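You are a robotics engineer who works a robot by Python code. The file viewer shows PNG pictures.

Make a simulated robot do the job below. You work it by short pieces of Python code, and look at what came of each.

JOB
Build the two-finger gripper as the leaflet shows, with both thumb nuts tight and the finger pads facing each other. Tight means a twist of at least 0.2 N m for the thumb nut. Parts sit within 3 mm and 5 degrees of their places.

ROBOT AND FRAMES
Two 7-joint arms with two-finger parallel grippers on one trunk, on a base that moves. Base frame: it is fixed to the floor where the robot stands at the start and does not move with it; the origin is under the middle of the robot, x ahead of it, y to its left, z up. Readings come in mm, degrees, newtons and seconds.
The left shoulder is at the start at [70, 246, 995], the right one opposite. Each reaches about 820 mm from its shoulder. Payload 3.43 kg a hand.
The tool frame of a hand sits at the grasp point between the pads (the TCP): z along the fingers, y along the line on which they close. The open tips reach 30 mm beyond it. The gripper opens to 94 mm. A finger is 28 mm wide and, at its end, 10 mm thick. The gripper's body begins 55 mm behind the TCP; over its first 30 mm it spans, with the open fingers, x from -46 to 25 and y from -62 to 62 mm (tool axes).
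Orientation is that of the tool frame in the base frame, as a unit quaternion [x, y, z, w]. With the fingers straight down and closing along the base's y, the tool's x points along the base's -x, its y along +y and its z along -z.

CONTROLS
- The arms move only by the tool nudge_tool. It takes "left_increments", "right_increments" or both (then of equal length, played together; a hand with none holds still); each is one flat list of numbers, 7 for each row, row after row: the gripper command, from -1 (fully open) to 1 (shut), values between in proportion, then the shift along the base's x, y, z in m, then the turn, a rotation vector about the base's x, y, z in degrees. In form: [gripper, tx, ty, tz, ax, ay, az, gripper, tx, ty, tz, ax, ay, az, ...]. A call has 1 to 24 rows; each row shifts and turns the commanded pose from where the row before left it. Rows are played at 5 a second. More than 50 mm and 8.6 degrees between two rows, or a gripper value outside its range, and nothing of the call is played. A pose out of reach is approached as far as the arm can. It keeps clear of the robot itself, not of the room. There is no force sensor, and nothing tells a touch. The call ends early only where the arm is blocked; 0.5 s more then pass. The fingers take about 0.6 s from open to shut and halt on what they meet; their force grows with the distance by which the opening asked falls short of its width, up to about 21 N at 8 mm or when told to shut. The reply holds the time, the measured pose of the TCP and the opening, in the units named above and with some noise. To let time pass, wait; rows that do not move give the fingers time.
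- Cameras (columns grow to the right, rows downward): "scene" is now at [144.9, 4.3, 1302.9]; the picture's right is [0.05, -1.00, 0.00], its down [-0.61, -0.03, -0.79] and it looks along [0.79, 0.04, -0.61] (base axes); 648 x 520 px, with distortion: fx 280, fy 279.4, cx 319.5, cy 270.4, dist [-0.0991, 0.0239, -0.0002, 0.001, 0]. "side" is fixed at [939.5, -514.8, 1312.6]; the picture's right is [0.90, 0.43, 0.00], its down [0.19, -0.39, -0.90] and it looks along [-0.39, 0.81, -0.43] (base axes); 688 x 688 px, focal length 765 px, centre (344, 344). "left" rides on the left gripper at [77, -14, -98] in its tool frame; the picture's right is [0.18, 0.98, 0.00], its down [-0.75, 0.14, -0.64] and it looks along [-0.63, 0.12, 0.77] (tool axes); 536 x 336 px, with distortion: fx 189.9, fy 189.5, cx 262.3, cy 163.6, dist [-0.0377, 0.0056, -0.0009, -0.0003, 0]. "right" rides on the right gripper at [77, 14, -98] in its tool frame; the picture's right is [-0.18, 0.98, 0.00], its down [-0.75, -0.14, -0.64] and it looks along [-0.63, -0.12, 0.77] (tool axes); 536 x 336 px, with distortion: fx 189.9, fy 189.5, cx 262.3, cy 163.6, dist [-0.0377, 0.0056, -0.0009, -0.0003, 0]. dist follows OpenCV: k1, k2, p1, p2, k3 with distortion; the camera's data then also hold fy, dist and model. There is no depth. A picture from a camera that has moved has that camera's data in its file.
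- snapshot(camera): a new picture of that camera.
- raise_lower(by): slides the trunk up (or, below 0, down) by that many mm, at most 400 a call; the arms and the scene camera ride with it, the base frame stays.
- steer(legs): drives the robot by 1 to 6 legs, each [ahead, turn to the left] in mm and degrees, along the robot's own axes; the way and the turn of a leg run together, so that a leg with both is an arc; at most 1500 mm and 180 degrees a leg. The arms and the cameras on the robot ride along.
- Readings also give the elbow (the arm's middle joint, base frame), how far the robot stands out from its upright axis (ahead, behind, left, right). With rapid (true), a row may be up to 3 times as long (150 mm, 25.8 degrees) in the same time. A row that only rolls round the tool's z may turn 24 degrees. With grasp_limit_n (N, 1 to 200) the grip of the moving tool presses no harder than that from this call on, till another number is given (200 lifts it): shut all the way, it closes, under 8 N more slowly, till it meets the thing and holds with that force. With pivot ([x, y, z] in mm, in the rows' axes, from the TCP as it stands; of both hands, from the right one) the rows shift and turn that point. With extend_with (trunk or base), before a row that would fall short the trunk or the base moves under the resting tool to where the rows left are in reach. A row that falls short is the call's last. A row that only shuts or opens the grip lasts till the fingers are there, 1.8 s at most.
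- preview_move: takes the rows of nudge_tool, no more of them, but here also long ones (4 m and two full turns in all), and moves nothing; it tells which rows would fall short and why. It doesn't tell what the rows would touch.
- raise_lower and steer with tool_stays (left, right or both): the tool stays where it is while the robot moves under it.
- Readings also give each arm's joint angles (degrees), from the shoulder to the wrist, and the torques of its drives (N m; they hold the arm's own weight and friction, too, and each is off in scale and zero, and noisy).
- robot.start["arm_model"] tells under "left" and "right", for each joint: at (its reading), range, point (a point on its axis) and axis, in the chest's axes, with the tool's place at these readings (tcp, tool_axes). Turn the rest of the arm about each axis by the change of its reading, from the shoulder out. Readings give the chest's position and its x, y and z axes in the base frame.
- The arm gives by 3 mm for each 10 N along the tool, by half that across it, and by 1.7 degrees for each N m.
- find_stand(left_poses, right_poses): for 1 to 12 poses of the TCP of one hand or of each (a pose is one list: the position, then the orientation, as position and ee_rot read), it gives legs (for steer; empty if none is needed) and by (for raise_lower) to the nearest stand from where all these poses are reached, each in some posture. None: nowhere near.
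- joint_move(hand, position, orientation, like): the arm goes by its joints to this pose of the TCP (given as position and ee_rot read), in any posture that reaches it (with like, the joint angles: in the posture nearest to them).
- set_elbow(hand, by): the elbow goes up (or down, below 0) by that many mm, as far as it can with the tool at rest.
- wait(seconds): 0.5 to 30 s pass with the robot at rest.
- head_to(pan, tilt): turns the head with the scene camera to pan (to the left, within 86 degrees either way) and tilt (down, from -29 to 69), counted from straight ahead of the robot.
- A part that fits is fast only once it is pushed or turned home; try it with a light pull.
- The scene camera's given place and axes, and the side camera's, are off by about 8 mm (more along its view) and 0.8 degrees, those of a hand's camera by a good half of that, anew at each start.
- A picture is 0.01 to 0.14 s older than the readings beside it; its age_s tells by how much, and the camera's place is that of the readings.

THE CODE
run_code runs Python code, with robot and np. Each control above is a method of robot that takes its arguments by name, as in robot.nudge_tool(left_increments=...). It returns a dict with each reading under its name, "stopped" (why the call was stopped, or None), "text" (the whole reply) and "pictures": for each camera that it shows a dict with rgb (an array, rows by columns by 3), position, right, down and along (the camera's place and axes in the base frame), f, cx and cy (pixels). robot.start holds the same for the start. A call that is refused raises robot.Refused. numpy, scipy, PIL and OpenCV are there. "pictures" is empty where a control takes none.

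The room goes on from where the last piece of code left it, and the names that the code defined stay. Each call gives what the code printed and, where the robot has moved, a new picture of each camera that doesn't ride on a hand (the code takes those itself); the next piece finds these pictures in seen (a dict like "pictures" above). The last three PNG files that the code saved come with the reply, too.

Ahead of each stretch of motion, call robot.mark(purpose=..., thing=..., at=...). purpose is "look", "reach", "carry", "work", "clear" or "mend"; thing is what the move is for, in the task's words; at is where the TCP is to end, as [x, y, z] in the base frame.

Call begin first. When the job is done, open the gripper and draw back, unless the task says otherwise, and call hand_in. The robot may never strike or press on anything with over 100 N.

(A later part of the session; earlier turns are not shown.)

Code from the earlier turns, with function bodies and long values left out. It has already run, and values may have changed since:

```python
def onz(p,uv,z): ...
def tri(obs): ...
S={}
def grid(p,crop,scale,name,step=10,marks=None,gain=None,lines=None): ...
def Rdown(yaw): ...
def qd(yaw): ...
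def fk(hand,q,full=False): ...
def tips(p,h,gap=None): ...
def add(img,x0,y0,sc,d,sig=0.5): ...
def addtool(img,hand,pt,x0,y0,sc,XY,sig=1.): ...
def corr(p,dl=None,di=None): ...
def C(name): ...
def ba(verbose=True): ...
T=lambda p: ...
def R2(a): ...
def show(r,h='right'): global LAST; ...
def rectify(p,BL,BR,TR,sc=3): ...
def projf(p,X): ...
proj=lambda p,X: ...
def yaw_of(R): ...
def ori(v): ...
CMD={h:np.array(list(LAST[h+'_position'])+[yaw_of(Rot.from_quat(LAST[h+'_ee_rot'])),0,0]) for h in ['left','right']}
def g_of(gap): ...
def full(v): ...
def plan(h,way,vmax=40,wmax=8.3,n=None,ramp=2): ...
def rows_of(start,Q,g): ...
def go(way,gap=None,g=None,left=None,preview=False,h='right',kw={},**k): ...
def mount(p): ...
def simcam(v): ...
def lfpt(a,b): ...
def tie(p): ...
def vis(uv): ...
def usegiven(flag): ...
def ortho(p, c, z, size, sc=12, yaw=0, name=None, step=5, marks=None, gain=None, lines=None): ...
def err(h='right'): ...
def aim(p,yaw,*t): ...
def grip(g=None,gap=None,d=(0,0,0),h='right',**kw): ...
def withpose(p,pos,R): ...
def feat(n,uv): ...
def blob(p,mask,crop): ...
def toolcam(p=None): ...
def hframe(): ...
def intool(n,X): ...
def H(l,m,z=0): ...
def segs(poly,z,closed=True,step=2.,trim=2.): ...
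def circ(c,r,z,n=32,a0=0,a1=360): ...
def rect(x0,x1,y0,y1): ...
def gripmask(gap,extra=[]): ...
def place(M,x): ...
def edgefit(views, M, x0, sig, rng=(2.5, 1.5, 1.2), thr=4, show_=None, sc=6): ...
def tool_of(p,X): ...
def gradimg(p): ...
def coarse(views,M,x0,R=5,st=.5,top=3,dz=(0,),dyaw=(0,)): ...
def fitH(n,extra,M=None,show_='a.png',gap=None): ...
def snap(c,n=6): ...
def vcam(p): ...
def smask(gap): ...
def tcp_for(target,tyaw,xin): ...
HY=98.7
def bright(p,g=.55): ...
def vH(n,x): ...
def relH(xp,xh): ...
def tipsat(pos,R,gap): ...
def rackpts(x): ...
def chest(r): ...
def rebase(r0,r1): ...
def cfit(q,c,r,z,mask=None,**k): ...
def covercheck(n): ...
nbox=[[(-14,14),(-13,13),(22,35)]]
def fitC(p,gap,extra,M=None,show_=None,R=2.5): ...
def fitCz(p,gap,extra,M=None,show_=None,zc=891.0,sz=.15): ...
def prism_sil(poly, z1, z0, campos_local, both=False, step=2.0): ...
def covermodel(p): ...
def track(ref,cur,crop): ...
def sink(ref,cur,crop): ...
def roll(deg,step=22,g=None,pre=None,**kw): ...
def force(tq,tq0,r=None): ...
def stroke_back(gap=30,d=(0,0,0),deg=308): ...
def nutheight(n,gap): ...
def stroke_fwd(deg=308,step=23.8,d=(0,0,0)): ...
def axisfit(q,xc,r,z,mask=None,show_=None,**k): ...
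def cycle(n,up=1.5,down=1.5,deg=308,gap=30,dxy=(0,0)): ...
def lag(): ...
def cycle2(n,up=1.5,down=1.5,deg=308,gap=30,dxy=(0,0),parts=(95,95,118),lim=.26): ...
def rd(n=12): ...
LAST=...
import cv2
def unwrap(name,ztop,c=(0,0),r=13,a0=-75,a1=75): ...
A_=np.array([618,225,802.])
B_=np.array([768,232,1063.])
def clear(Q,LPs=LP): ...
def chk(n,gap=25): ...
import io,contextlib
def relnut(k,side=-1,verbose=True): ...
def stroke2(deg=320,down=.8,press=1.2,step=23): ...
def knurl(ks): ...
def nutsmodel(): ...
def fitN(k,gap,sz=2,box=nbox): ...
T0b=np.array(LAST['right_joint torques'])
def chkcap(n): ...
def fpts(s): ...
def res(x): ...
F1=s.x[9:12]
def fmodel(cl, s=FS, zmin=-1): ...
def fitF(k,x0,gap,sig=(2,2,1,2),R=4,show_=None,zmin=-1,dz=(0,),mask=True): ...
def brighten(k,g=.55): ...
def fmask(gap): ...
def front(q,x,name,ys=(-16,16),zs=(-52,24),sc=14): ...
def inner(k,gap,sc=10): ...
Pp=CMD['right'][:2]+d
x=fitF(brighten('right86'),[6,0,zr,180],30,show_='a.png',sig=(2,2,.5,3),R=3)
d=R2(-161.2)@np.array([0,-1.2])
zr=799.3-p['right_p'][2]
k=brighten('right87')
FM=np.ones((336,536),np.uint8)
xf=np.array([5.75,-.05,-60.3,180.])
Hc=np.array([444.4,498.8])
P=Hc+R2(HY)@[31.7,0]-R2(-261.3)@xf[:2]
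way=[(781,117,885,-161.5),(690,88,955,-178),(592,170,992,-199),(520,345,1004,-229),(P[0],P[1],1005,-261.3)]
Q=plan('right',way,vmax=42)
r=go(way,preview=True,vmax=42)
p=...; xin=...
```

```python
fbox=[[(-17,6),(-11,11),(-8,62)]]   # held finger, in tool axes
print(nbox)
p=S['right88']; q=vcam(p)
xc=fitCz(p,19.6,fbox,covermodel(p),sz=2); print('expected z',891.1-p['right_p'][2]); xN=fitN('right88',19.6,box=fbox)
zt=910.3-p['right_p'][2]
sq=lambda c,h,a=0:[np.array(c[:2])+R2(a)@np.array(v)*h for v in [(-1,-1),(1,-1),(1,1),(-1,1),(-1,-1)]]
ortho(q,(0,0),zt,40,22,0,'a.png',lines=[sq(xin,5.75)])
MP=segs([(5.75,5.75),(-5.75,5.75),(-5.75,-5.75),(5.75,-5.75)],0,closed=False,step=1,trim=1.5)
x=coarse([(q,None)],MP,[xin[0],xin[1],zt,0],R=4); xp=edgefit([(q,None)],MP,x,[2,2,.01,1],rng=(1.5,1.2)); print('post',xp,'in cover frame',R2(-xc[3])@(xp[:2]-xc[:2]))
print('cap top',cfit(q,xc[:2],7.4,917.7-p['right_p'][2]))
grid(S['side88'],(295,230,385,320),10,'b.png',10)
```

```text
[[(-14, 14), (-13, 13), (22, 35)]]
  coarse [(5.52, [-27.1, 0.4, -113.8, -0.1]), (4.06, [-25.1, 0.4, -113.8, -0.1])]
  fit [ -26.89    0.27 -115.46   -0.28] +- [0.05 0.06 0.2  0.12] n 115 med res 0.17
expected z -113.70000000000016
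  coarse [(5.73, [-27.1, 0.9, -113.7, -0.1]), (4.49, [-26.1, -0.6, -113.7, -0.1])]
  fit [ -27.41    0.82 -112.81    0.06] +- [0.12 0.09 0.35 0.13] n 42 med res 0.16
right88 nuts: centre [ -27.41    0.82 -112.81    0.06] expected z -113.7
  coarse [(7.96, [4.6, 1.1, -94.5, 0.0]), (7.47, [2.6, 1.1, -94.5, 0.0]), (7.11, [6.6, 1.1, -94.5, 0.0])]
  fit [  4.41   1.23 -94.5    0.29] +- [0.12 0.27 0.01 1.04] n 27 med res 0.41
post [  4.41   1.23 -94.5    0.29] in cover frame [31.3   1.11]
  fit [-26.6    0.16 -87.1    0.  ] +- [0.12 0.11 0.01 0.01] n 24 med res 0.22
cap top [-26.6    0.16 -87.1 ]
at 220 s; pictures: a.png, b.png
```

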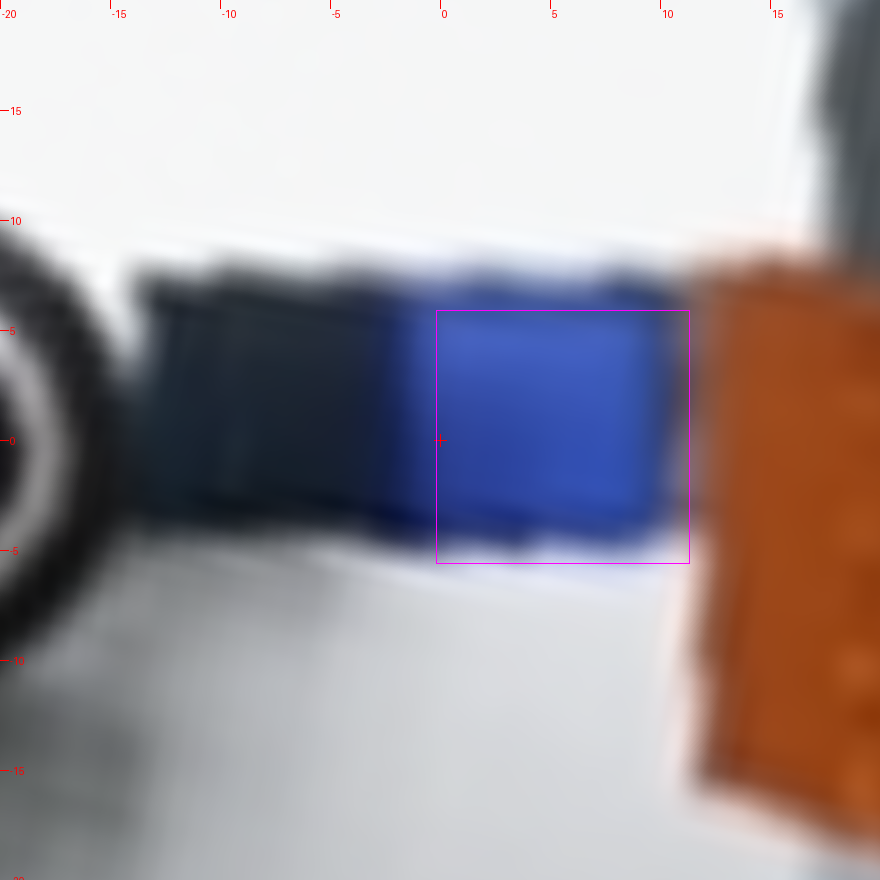

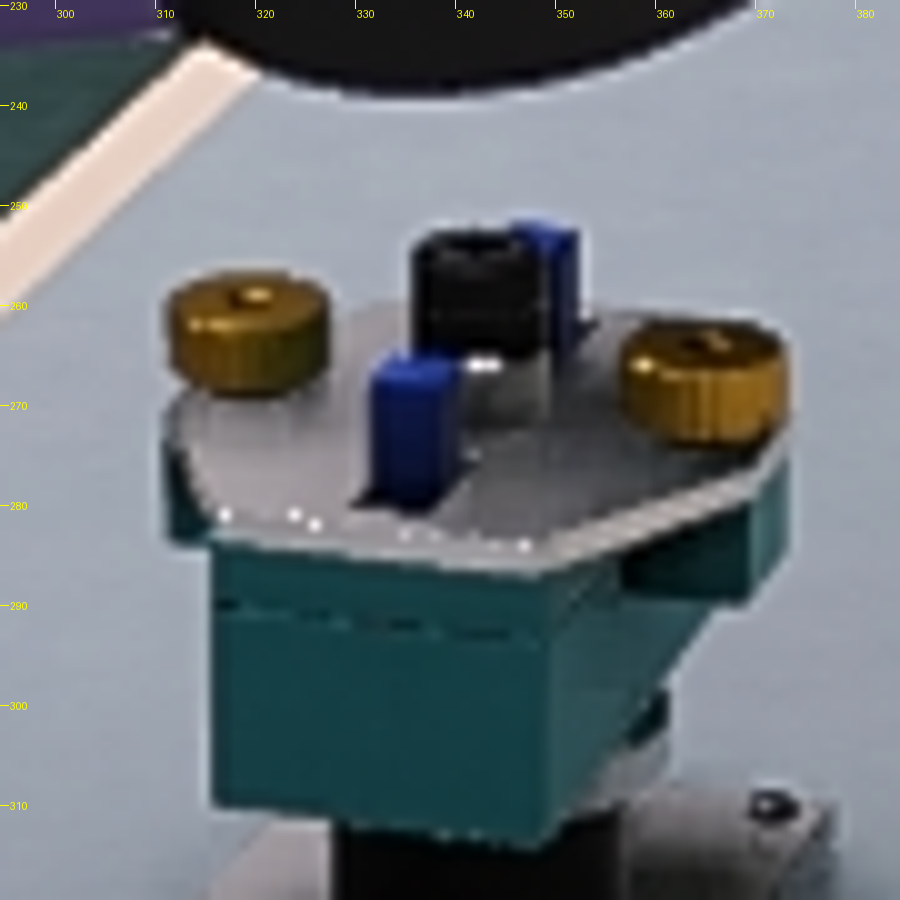

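```python
PO=np.array([31.3,.95])
d=R2(-261.3)@np.array([-.9,.9]); P=CMD['right'][:2]+d
def chkf(n,xr,PO,crop=(190,40,330,190)):
    k=f'right{n}'; S[k]=p=snap('right',12); grid(p,crop,6,'a.png'); q=vcam(p)
    with contextlib.redirect_stdout(io.StringIO()):
        a=fitF(k,xr,19,sig=(2,2,2,3),R=2,mask=FM); xn_=fitN(k,19.6,box=fbox); xc=fitCz(p,19.6,fbox,covermodel(p),sz=2); xc1=fitCz(p,19.6,fbox,covermodel(p),sz=.05)
        cp=cfit(q,xc1[:2],7.4,917.7-p['right_p'][2])
    print('finger',a.round(2),'nuts',xn_.round(2),'cover',xc.round(2),'cap',cp.round(2),'cmd z',round(891.1-CMD['right'][2]+.3,2))
    print(' post by cover',(xc[:2]+R2(xc[3])@PO).round(2),(xc1[:2]+R2(xc1[3])@PO).round(2),'F',force(LAST['right_joint torques'],T0b)); return a,xc
go([(P[0],P[1],974.5,-261.5)],vmax=14); T0b=np.array(LAST['right_joint torques'])
a,xc=chkf(89,xf,PO)
ortho(vcam(S['right89']),(0,0),910.3-S['right89']['right_p'][2],40,22,0,'b.png',lines=[sq(a,5.75),sq(a,9.77)])
```

```text
t 221.8 stop None | p [439.2, 525.7, 974.1] yaw,tilt [98.92 -0.07  0.09] gap 19.5 
 q [93.5, 51.4, 102.8, 108.2, 49.4, 131.0, 153.2] tq [13.39, -1.26, 9.66, -0.19, 0.01, 0.2, 0.01] elbow [572.4, 226.2, 1080.8] chest [44.9, 204.7, 1059.4] base [42.4, 202.6, 61.6]
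 cmd [ 439.67  523.42  974.5  -261.5     0.      0.  ] meas-cmd [-0.47  2.28 -0.4 ]
finger [  5.59  -0.04 -60.41 179.41] nuts [-26.08  -0.49 -81.97  -0.03] cover [-25.44  -1.08 -84.46  -0.4 ] cap [-24.97  -1.26 -56.48] cmd z -83.1
 post by cover [ 5.86 -0.35] [ 5.89 -0.52] F [0. 0. 0.]
at 222 s; pictures: scene, side, a.png, b.png
```

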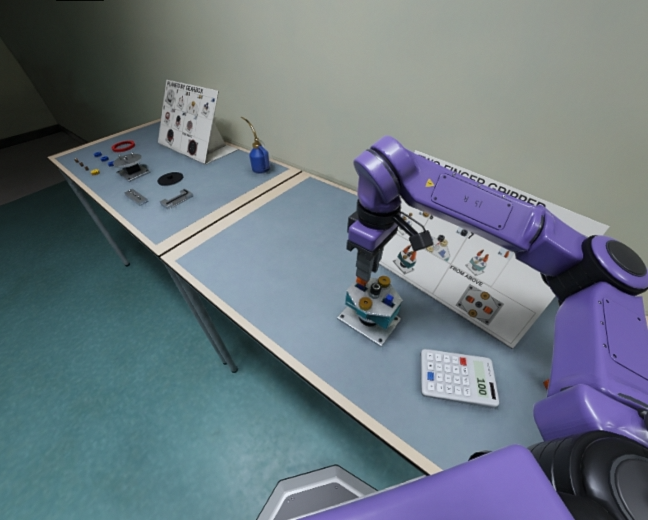

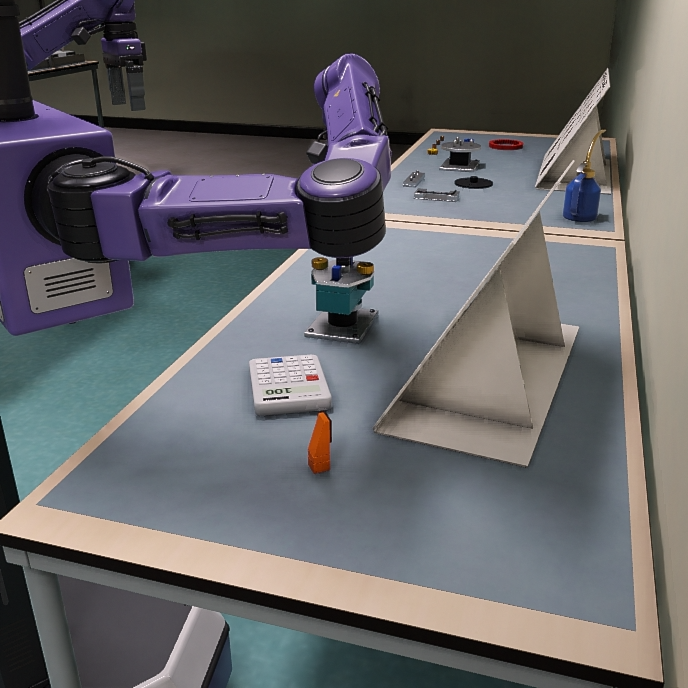

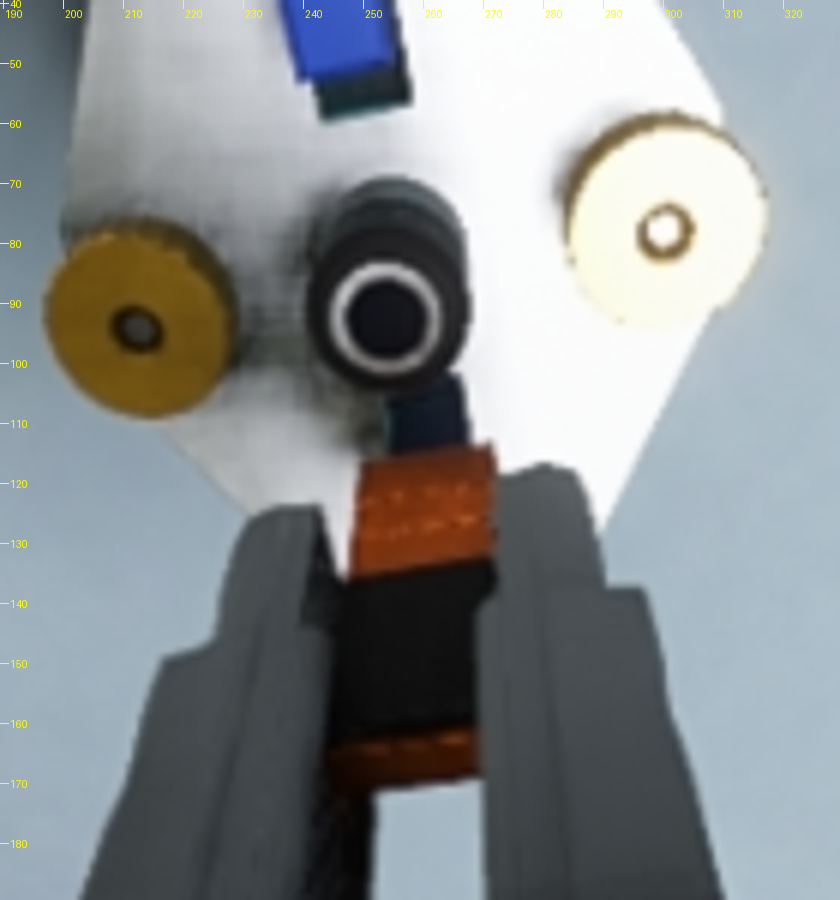

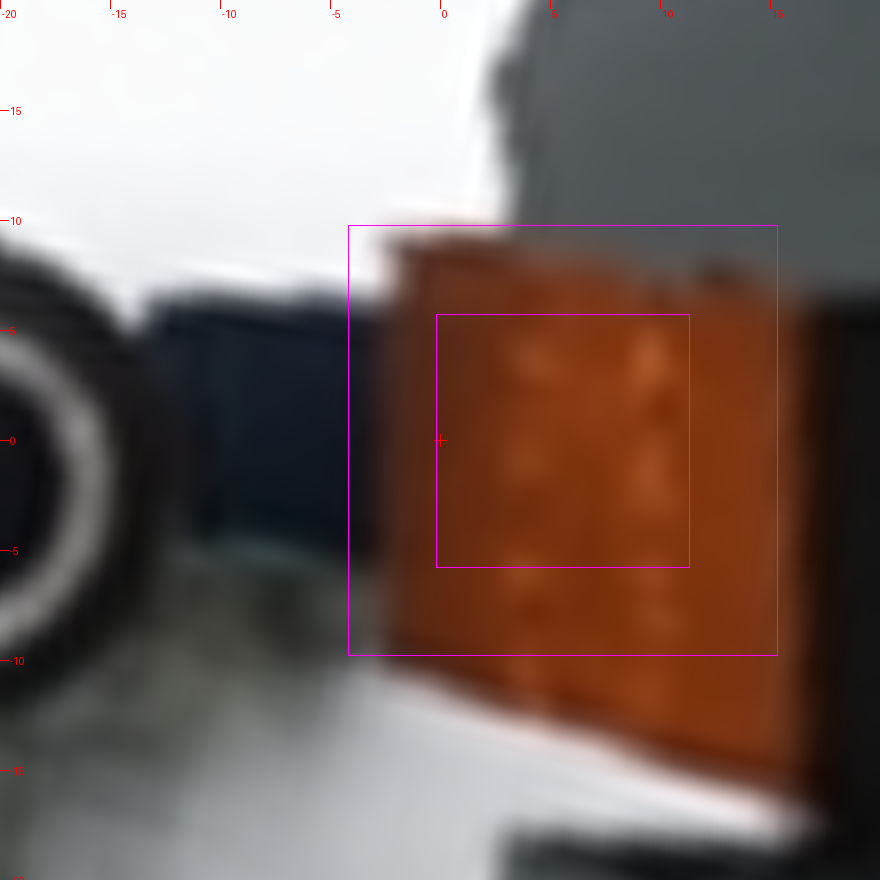

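```python
d=R2(-261.5)@np.array([.2,-.3]); P=CMD['right'][:2]+d
go([(P[0],P[1],965,-261.5)],vmax=5); a,xc=chkf(90,xf,PO)
```

```text
t 222.8 stop None | p [439.1, 524.9, 963.9] yaw,tilt [98.92 -0.07  0.09] gap 19.5 
 q [92.2, 51.9, 102.8, 108.9, 49.2, 129.7, 154.0] tq [12.75, -0.64, 10.14, 0.27, -0.01, 0.08, 0.13] elbow [576.0, 228.5, 1075.3] chest [45.0, 204.7, 1059.4] base [42.4, 202.6, 61.6]
 cmd [ 439.94  523.66  965.   -261.5     0.      0.  ] meas-cmd [-0.84  1.24 -1.1 ]
finger [  5.95  -0.12 -60.9  180.36] nuts [-25.43  -0.13 -71.73  -0.15] cover [-24.74  -0.86 -73.79  -0.63] cap [-24.12  -0.92 -46.84] cmd z -73.6
 post by cover [ 6.57 -0.25] [ 6.57 -0.3 ] F [-0.37  0.71 -0.61]
at 223 s; pictures: scene, side, a.png
```

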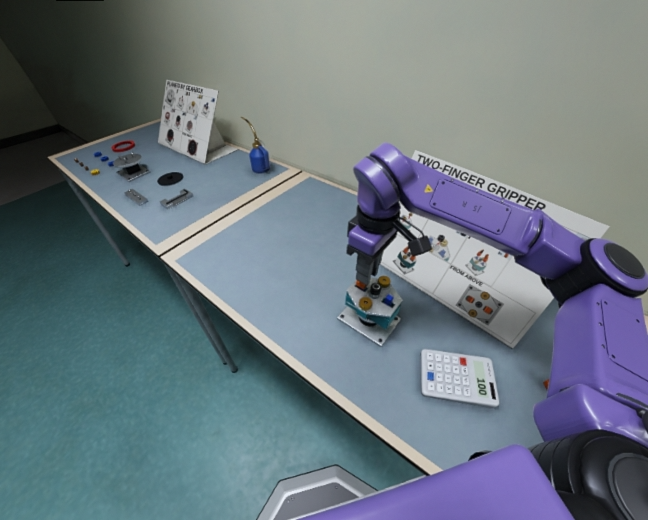

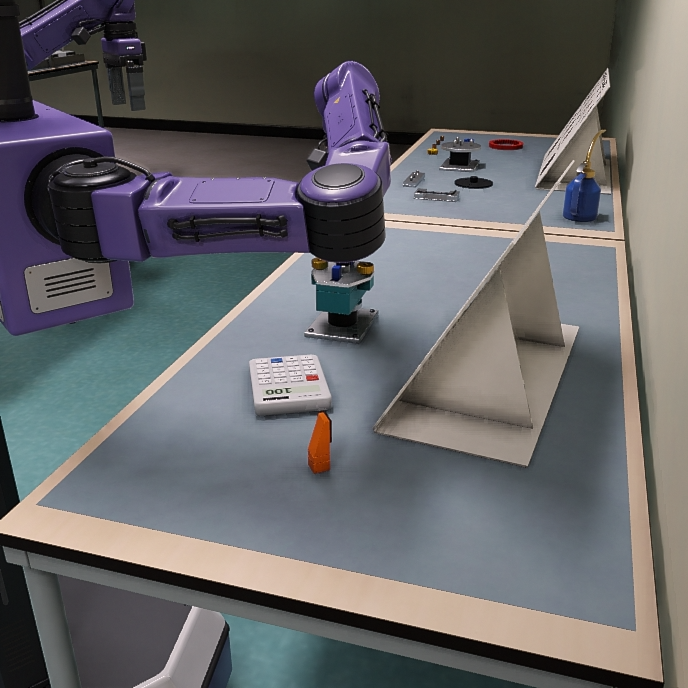

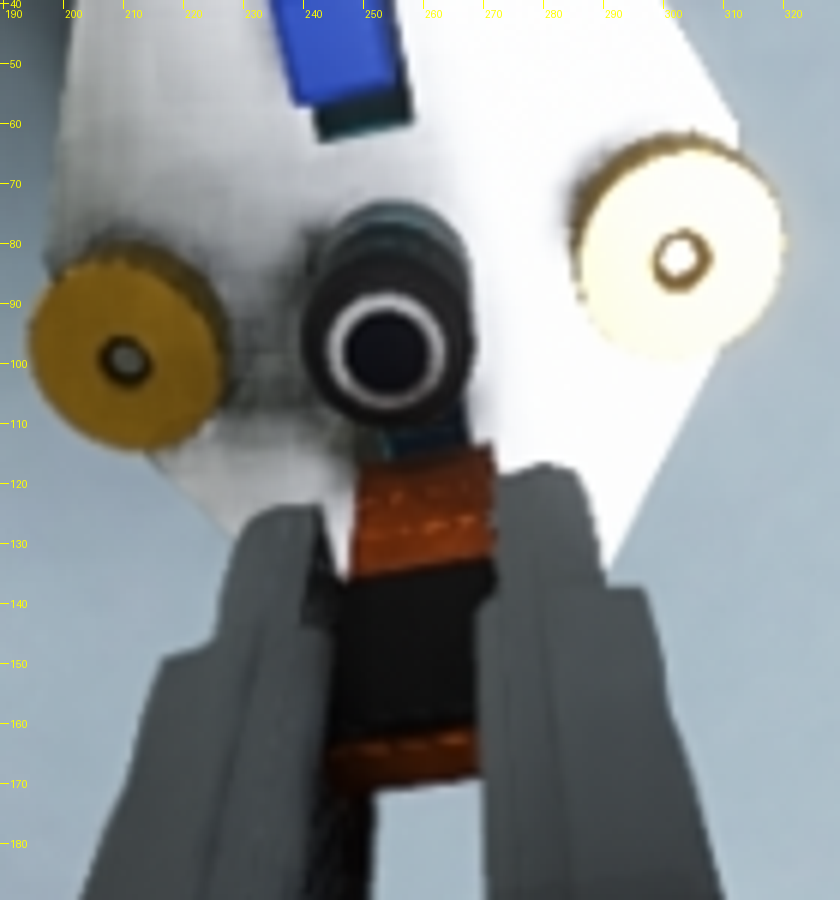

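```python
d=R2(-261.5)@np.array([.5,0]); P=CMD['right'][:2]+d
robot.mark(purpose='work', thing='finger 2', at=[P[0],P[1],952])
go([(P[0],P[1],952,-261.5)],vmax=5); a,xc=chkf(91,xf,PO)
grid(snap('scene',8),(335,240,425,330),10,'b.png',10)
```

```text
t 224.0 stop None | p [439.3, 523.8, 956.9] yaw,tilt [98.76 -0.22  0.26] gap 19.5 
 q [91.2, 52.1, 102.8, 109.2, 48.9, 128.7, 154.6] tq [7.88, 0.72, 4.85, 0.47, -0.2, -0.06, 0.1] elbow [574.3, 228.6, 1069.8] chest [44.2, 204.5, 1061.7] base [42.4, 202.6, 61.6]
 cmd [ 439.87  524.15  952.   -261.5     0.      0.  ] meas-cmd [-0.57 -0.35  4.9 ]
finger [  5.82  -0.08 -60.72 180.  ] nuts [-25.39  -0.05 -66.    -0.15] cover [-24.8   -0.73 -67.82  -0.54] cap [-24.68  -0.76 -39.2 ] cmd z -60.6
 post by cover [ 6.51 -0.08] [ 6.52 -0.14] F [  0.7    0.94 -14.27]
at 224 s; pictures: scene, side, a.png, b.png
```

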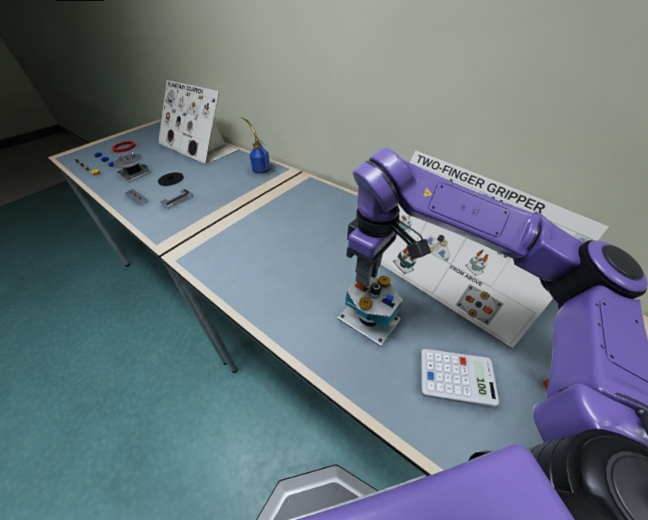

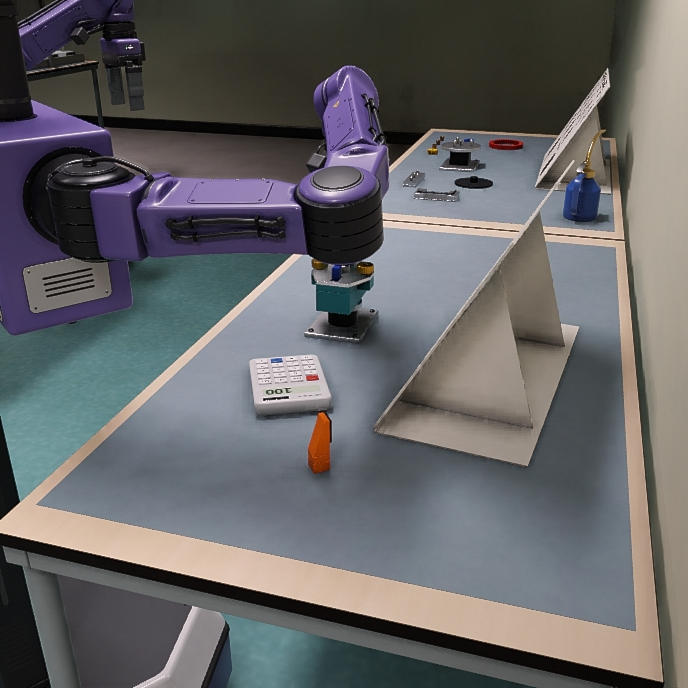

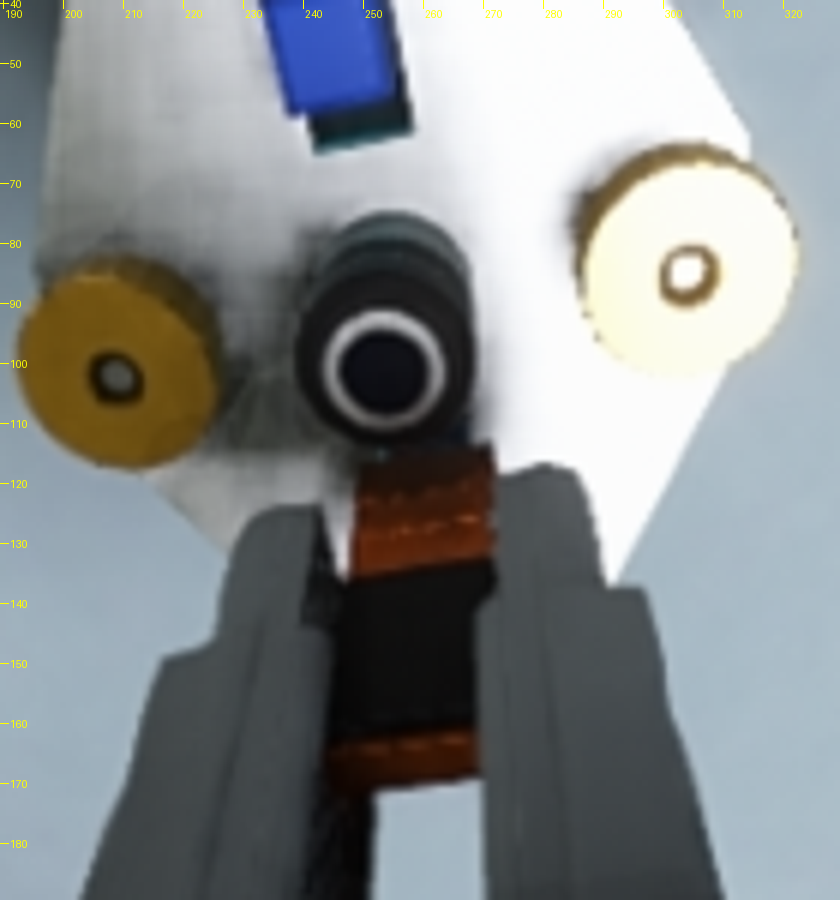

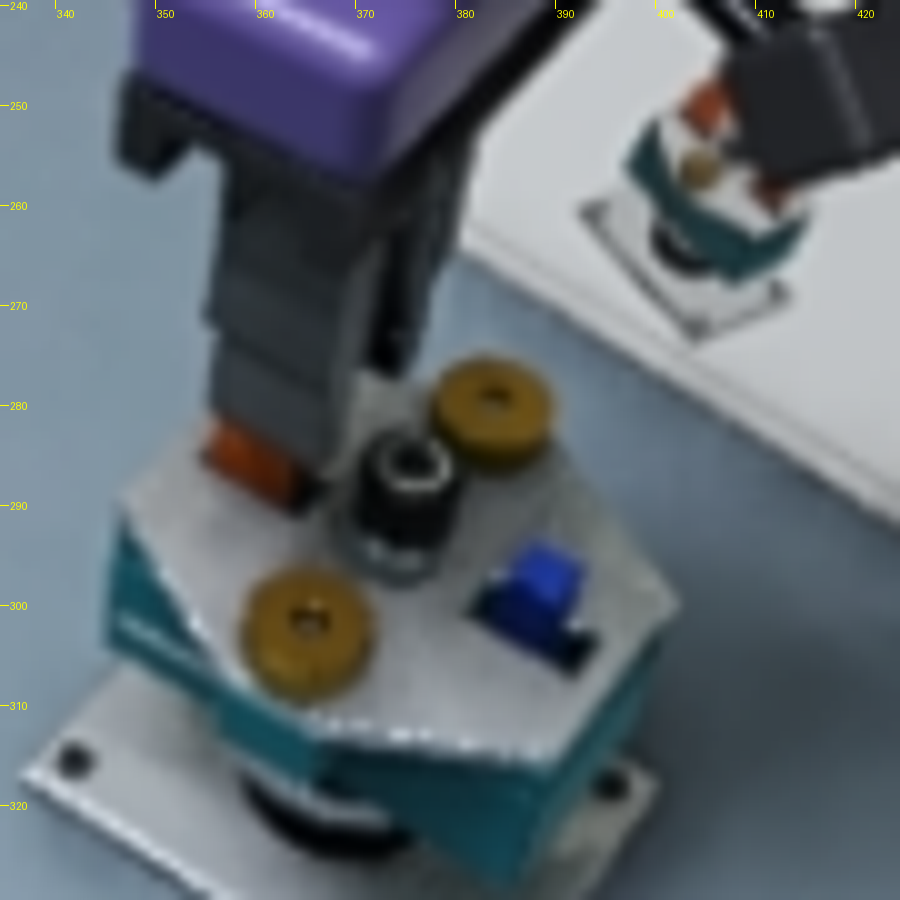

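```python
go([(P[0],P[1],962,-261.5)],vmax=6); a,xc=chkf(92,xf,PO)
```

```text
t 224.8 stop None | p [439.4, 523.4, 959.4] yaw,tilt [98.76 -0.09 -0.07] gap 19.5 
 q [91.6, 52.1, 102.7, 109.3, 49.2, 129.0, 154.6] tq [15.42, -1.07, 11.64, 0.0, -0.15, -0.1, -0.09] elbow [576.3, 226.4, 1070.9] chest [45.3, 204.0, 1059.6] base [42.4, 202.6, 61.6]
 cmd [ 439.87  524.15  962.   -261.5     0.      0.  ] meas-cmd [-0.47 -0.75 -2.6 ]
finger [  5.89  -0.1  -60.8  180.04] nuts [-25.08   0.1  -66.62  -0.03] cover [-24.39  -0.6  -68.48  -0.54] cap [-24.81  -0.93 -43.54] cmd z -70.6
 post by cover [6.92 0.05] [6.85 0.05] F [-0.18  1.64  4.77]
at 225 s; pictures: scene, side, a.png
```

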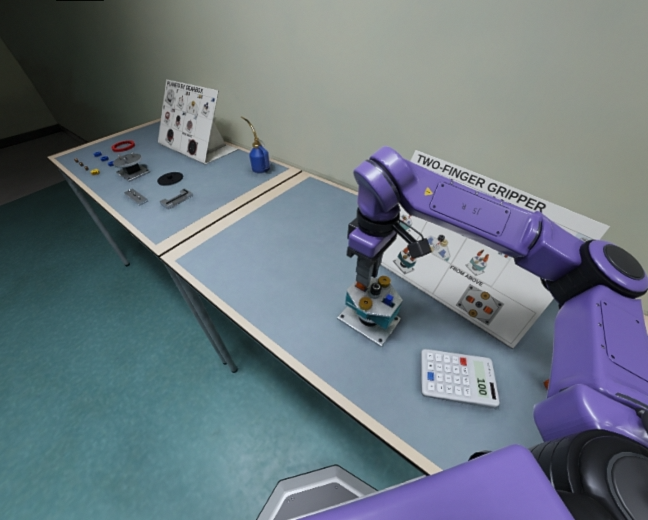

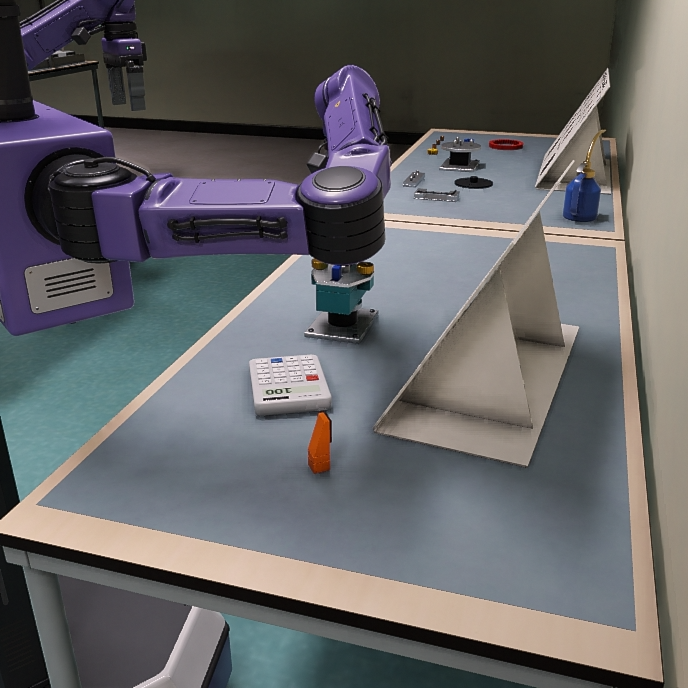

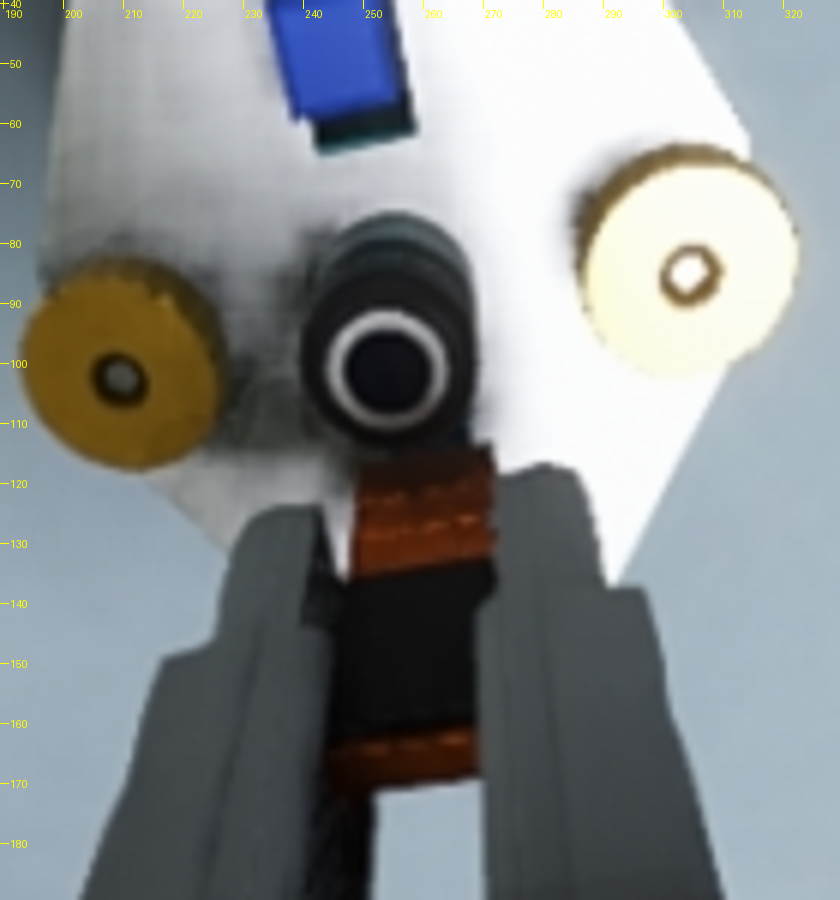

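```python
MP4=segs([(5.9,5.9),(-5.9,5.9),(-5.9,-5.9),(5.9,-5.9)],0,step=1,trim=1.5)
for k in ['right88','right89','right92']:
    p=S[k]; q=vcam(p)
    with contextlib.redirect_stdout(io.StringIO()):
        xc=fitCz(p,19.6,fbox,covermodel(p),sz=2); xn_=fitN(k,19.6,box=fbox); zt=(xc[2]+xn_[2])/2+19.2
        x=coarse([(q,None)],MP4,np.r_[xc[:2]+[-32,0],zt,0],R=3); xp=edgefit([(q,None)],MP4,x,[2,2,.01,1],rng=(1.5,1.2))
    print(k,'near post in cover frame',(R2(-xc[3])@(xp[:2]-xc[:2])).round(2),'by nuts',(xp[:2]-xn_[:2]).round(2))
ortho(q,xp[:2],zt,40,22,0,'b.png',lines=[sq((0,0),5.9)])
```

```text
right88 near post in cover frame [-33.21   1.71] by nuts [-32.67   1.32]
right89 near post in cover frame [-28.29   1.84] by nuts [-27.64   1.45]
right92 near post in cover frame [-28.77   1.99] by nuts [-28.06   1.56]
at 225 s; pictures: b.png
```

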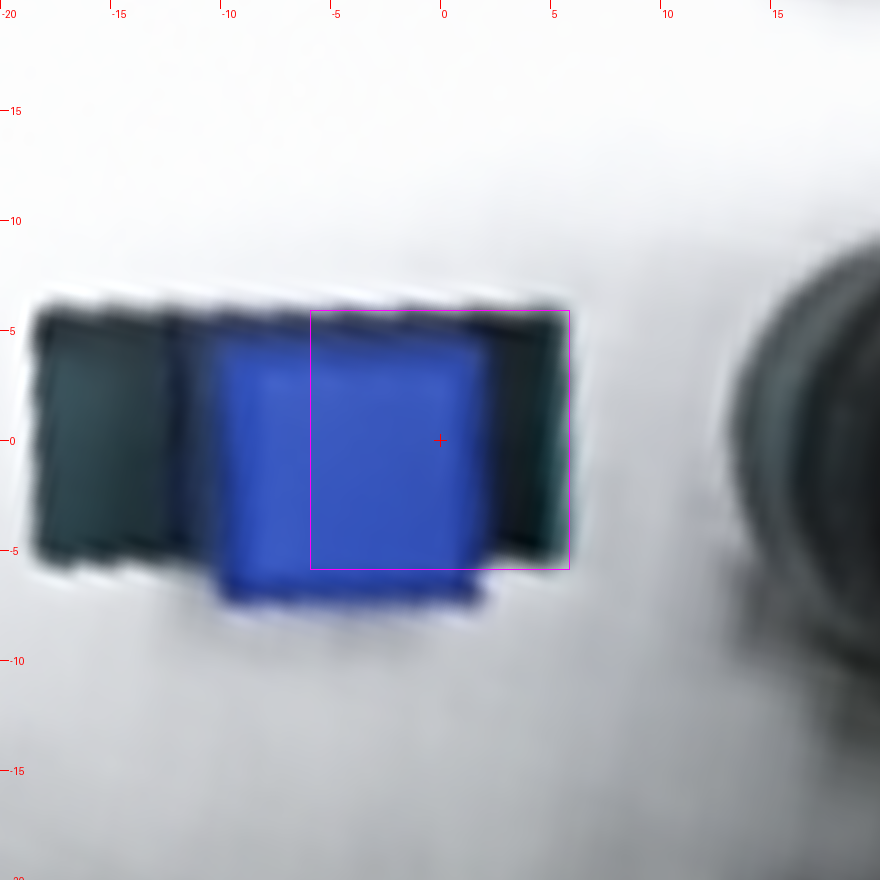

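```python
d=R2(-261.5)@np.array([1.5,0])
r=robot.nudge_tool(right_increments=[1,d[0]/1000,d[1]/1000,-.003,0,0,0]); CMD['right'][:3]+=[d[0],d[1],-3]; show(r)
a,xc=chkf(93,xf,PO); print('finger l',(R2(-xc[3])@(a[:2]-xc[:2])).round(2))
P=CMD['right'][:2].copy()
psi1=F1[2]-180; G1=F1[:2]-R2(psi1)@[5.9,0]+[.4,.3]; print(psi1,G1)
way=[(P[0],P[1],985,-261.5),(P[0]+2,P[1]-6,1008,-257),(478,420,1014,-225),(535,300,995,-185),(575,190,945,-150),(G1[0],G1[1],907,psi1)]
Q=plan('right',way,vmax=42); clear(Q); r=go(way,preview=True,vmax=42)
print(clear([np.r_[G1,z,psi1,0,0] for z in (907,880,859.5)]))
```

```text
t 225.2 stop None | p [439.8, 525.8, 958.1] yaw,tilt [98.76 -0.16  0.01] gap 19.5 
 q [91.5, 51.8, 102.7, 109.0, 49.1, 128.8, 154.6] tq [13.18, -1.14, 10.64, -0.19, -0.24, -0.21, 0.05] elbow [576.2, 227.3, 1070.5] chest [44.9, 203.6, 1060.0] base [42.4, 202.6, 61.6]
finger [  5.8   -0.09 -60.7  179.9 ] nuts [-26.51   0.11 -66.58   0.07] cover [-25.89  -0.58 -68.61  -0.48] cap [-25.48  -0.6  -40.88] cmd z -67.6
 post by cover [5.42 0.11] [5.44 0.05] F [-0.04  2.27  0.13]
finger l [31.68  0.76]
-132.36669780677252 [596.62 134.47]
min clearance cam,fingers,body,wrist [ 31.  64.  69. 120.] at rows [17 15 16 17]
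18 rows: every row is in reach
min clearance cam,fingers,body,wrist [ 12.  59.  51. 100.] at rows [2 2 2 2]
[[ 31.01  70.76  69.25 120.01]
 [ 19.61  63.57  58.81 108.29]
 [ 11.77  58.96  51.25  99.59]]
at 225 s; pictures: scene, side, a.png
```

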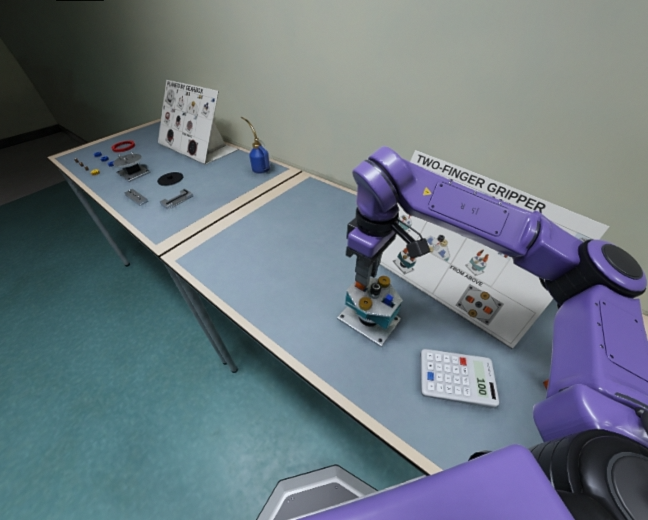

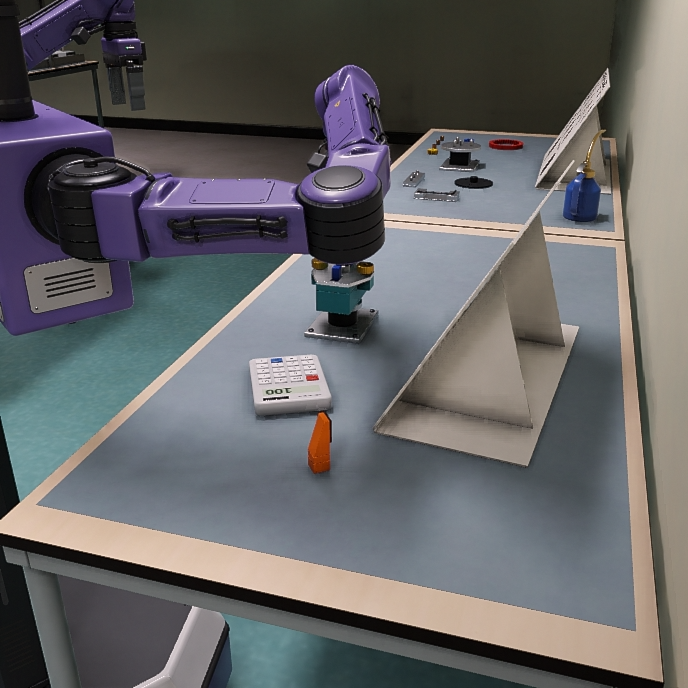

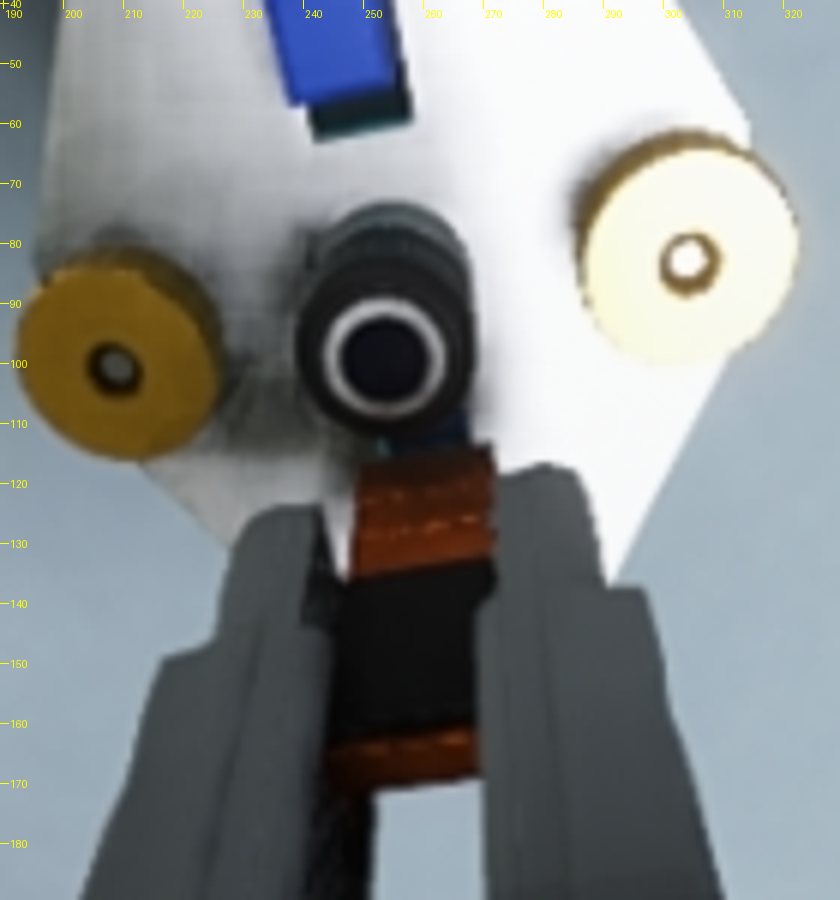

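```python
grid(S['side87'],(500,335,620,425),9,'a.png',10)
c=C('side87'); p=S['side87']; psi=yaw_of(p['right_R']); T=p['right_p']
def tool_on_plane(uv,y):
    o=c['position']; v=onz(c,uv,900)-o; nrm=np.r_[R2(psi)@[0,1],0]; X=o+v*((T+nrm*y-o)@nrm)/(v@nrm); return np.r_[R2(-psi)@(X[:2]-T[:2]),X[2]-T[2]]
for uv in [(587,372),(602,388),(586,408),(567,391)]: print([tool_on_plane(uv,y).round() for y in (0,15,30)])
# leaflet's right edge from the side and scene views
grid(S['side81'],(360,150,600,450),4,'b.png',20)
print(proj(C('side81'),[A_,B_,A_+(B_-A_)*.6]).round(1))
```

```text
[array([-89.,  -0., 119.]), array([-85.,  15., 126.]), array([-82.,  30., 134.])]
[array([-105.,   -0.,  103.]), array([-101.,   15.,  111.]), array([-97.,  30., 119.])]
[array([-93.,  -0.,  80.]), array([-89.,  15.,  89.]), array([-86.,  30.,  97.])]
[array([-73.,  -0.,  97.]), array([-70.,  15., 106.]), array([-67.,  30., 114.])]
[[372.4 430. ]
 [513.9 243.6]
 [450.6 327. ]]
at 225 s; pictures: a.png, b.png
```

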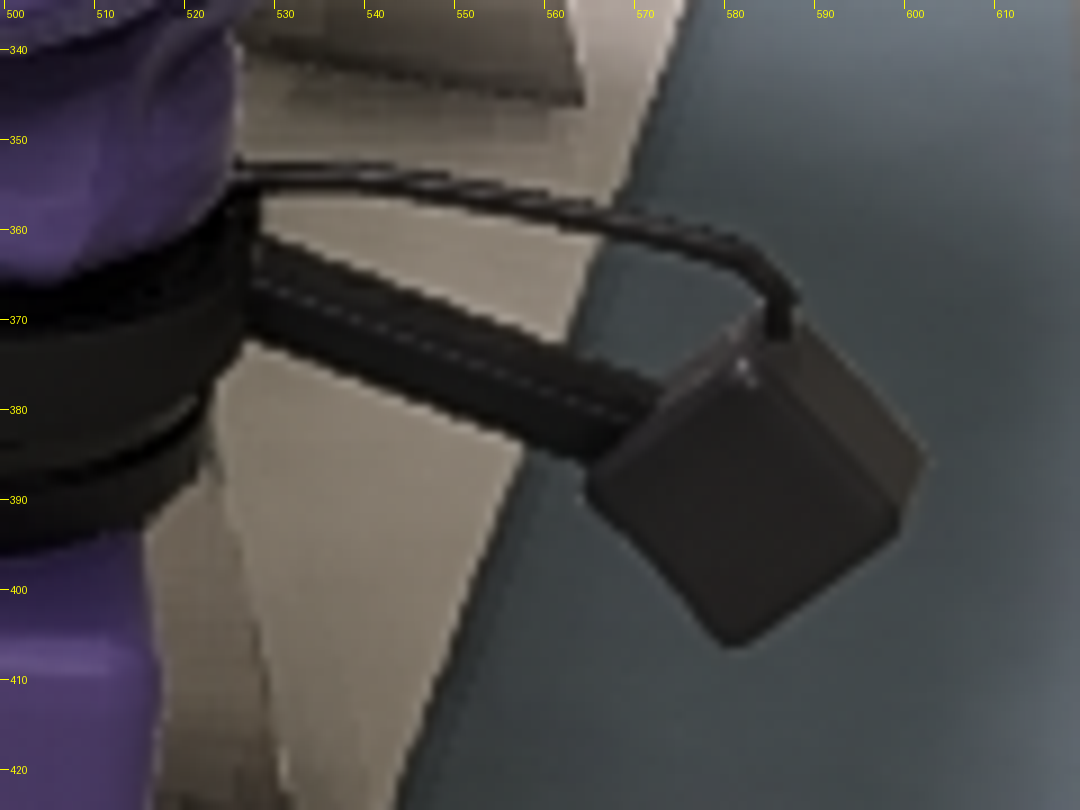

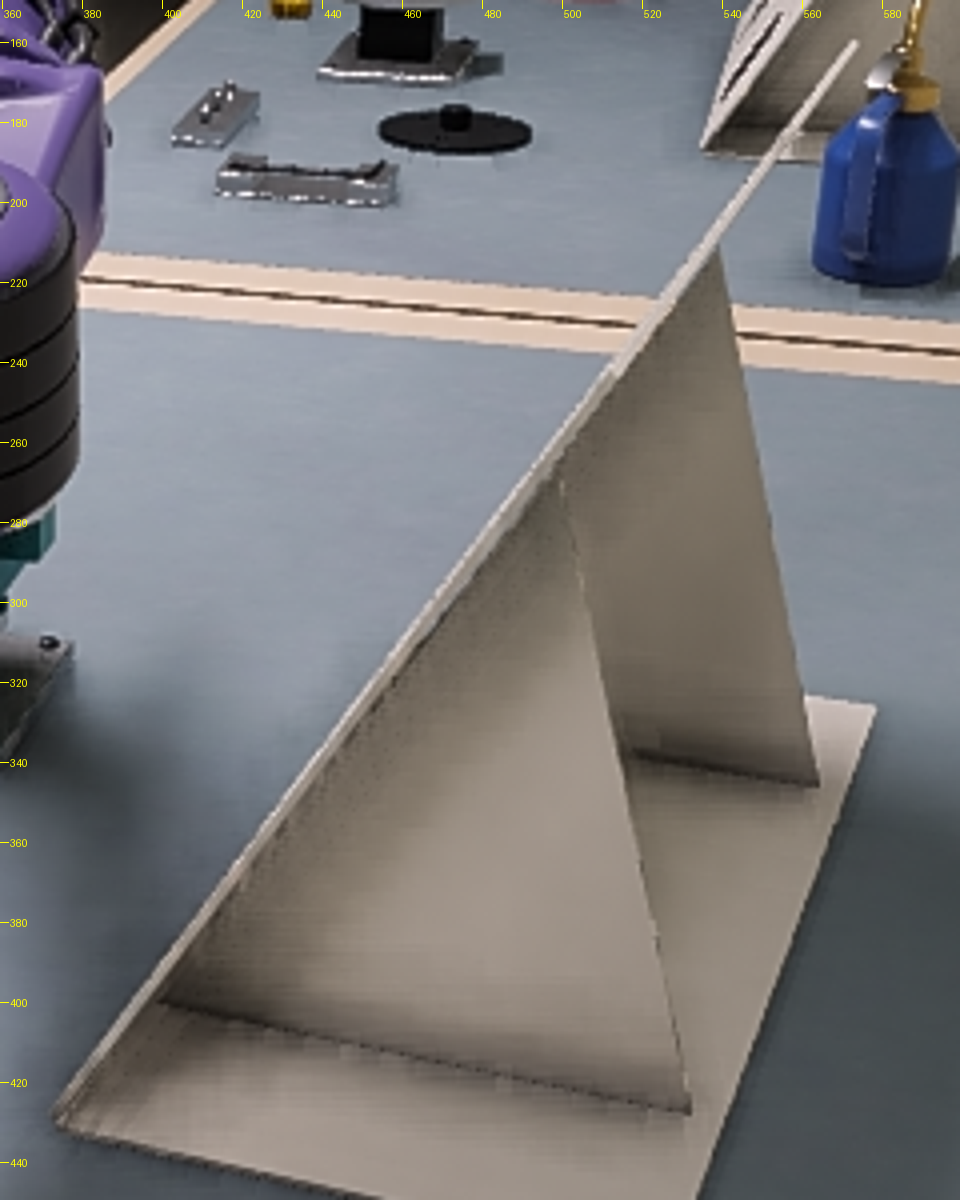

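```python
way=[(P[0],P[1],996,-261.5),(P[0]+5,P[1]-14,1010,-254),(478,420,1014,-225),(535,300,995,-185),(575,190,945,-150),(G1[0],G1[1],907,psi1)]
robot.mark(purpose='clear', thing='finger 2', at=[P[0],P[1],1005]); grip(gap=32)
robot.mark(purpose='reach', thing='finger 1', at=[G1[0],G1[1],859.5])
go(way,vmax=42); S['right94']=p=snap('right',8); S['side94']=snap('side',8)
zr=799.3-p['read_p'][2]; x=fitF('right94',[5,0,zr,180],32,show_='a.png',R=5)
print('expected z',zr,'finger in base by reading',p['read_p'][:2]+R2(yaw_of(p['read_R']))@x[:2],x[3]+yaw_of(p['read_R']),'model',F1)
grid(snap('scene',8),(335,240,425,330),10,'b.png',10)
```

```text
t 226.2 stop None | p [439.9, 526.7, 956.7] yaw,tilt [98.76 -0.16  0.01] gap 32.2 
 q [91.5, 51.7, 102.7, 108.8, 49.0, 128.8, 154.6] tq [13.25, -0.56, 9.57, 0.83, 0.0, 0.12, 0.03] elbow [574.8, 228.0, 1070.3] chest [45.0, 203.6, 1059.9] base [42.4, 202.6, 61.6]
 cmd [ 439.64  525.64  959.   -261.5     0.      0.  ] meas-cmd [ 0.26  1.06 -2.3 ]
t 230.3 stop None | p [595.2, 134.1, 906.8] yaw,tilt [-132.1     0.29    0.37] gap 32.2 
 q [95.3, 138.7, 95.4, 133.2, 50.9, 123.1, -34.0] tq [-3.9, -1.54, 8.81, 0.45, 0.1, 0.18, 0.06] elbow [389.8, -124.6, 1038.5] chest [44.9, 203.9, 1056.4] base [42.4, 202.6, 61.6]
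 cmd [ 596.62  134.47  907.   -132.37    0.      0.  ] meas-cmd [-1.42 -0.37 -0.2 ]
  coarse [(6.54, [5.0, -0.5, -107.5, 180.0]), (5.85, [7.0, -1.0, -107.5, 180.0])]
  fit [   6.18   -1.   -110.64  178.76] +- [0.19 0.1  0.4  0.51] n 185 med res 0.18
expected z -107.5 finger in base by reading [590.31 130.19] 46.659615484547004 model [592.25 129.81  47.63]
at 230 s; pictures: scene, side, a.png, b.png
```

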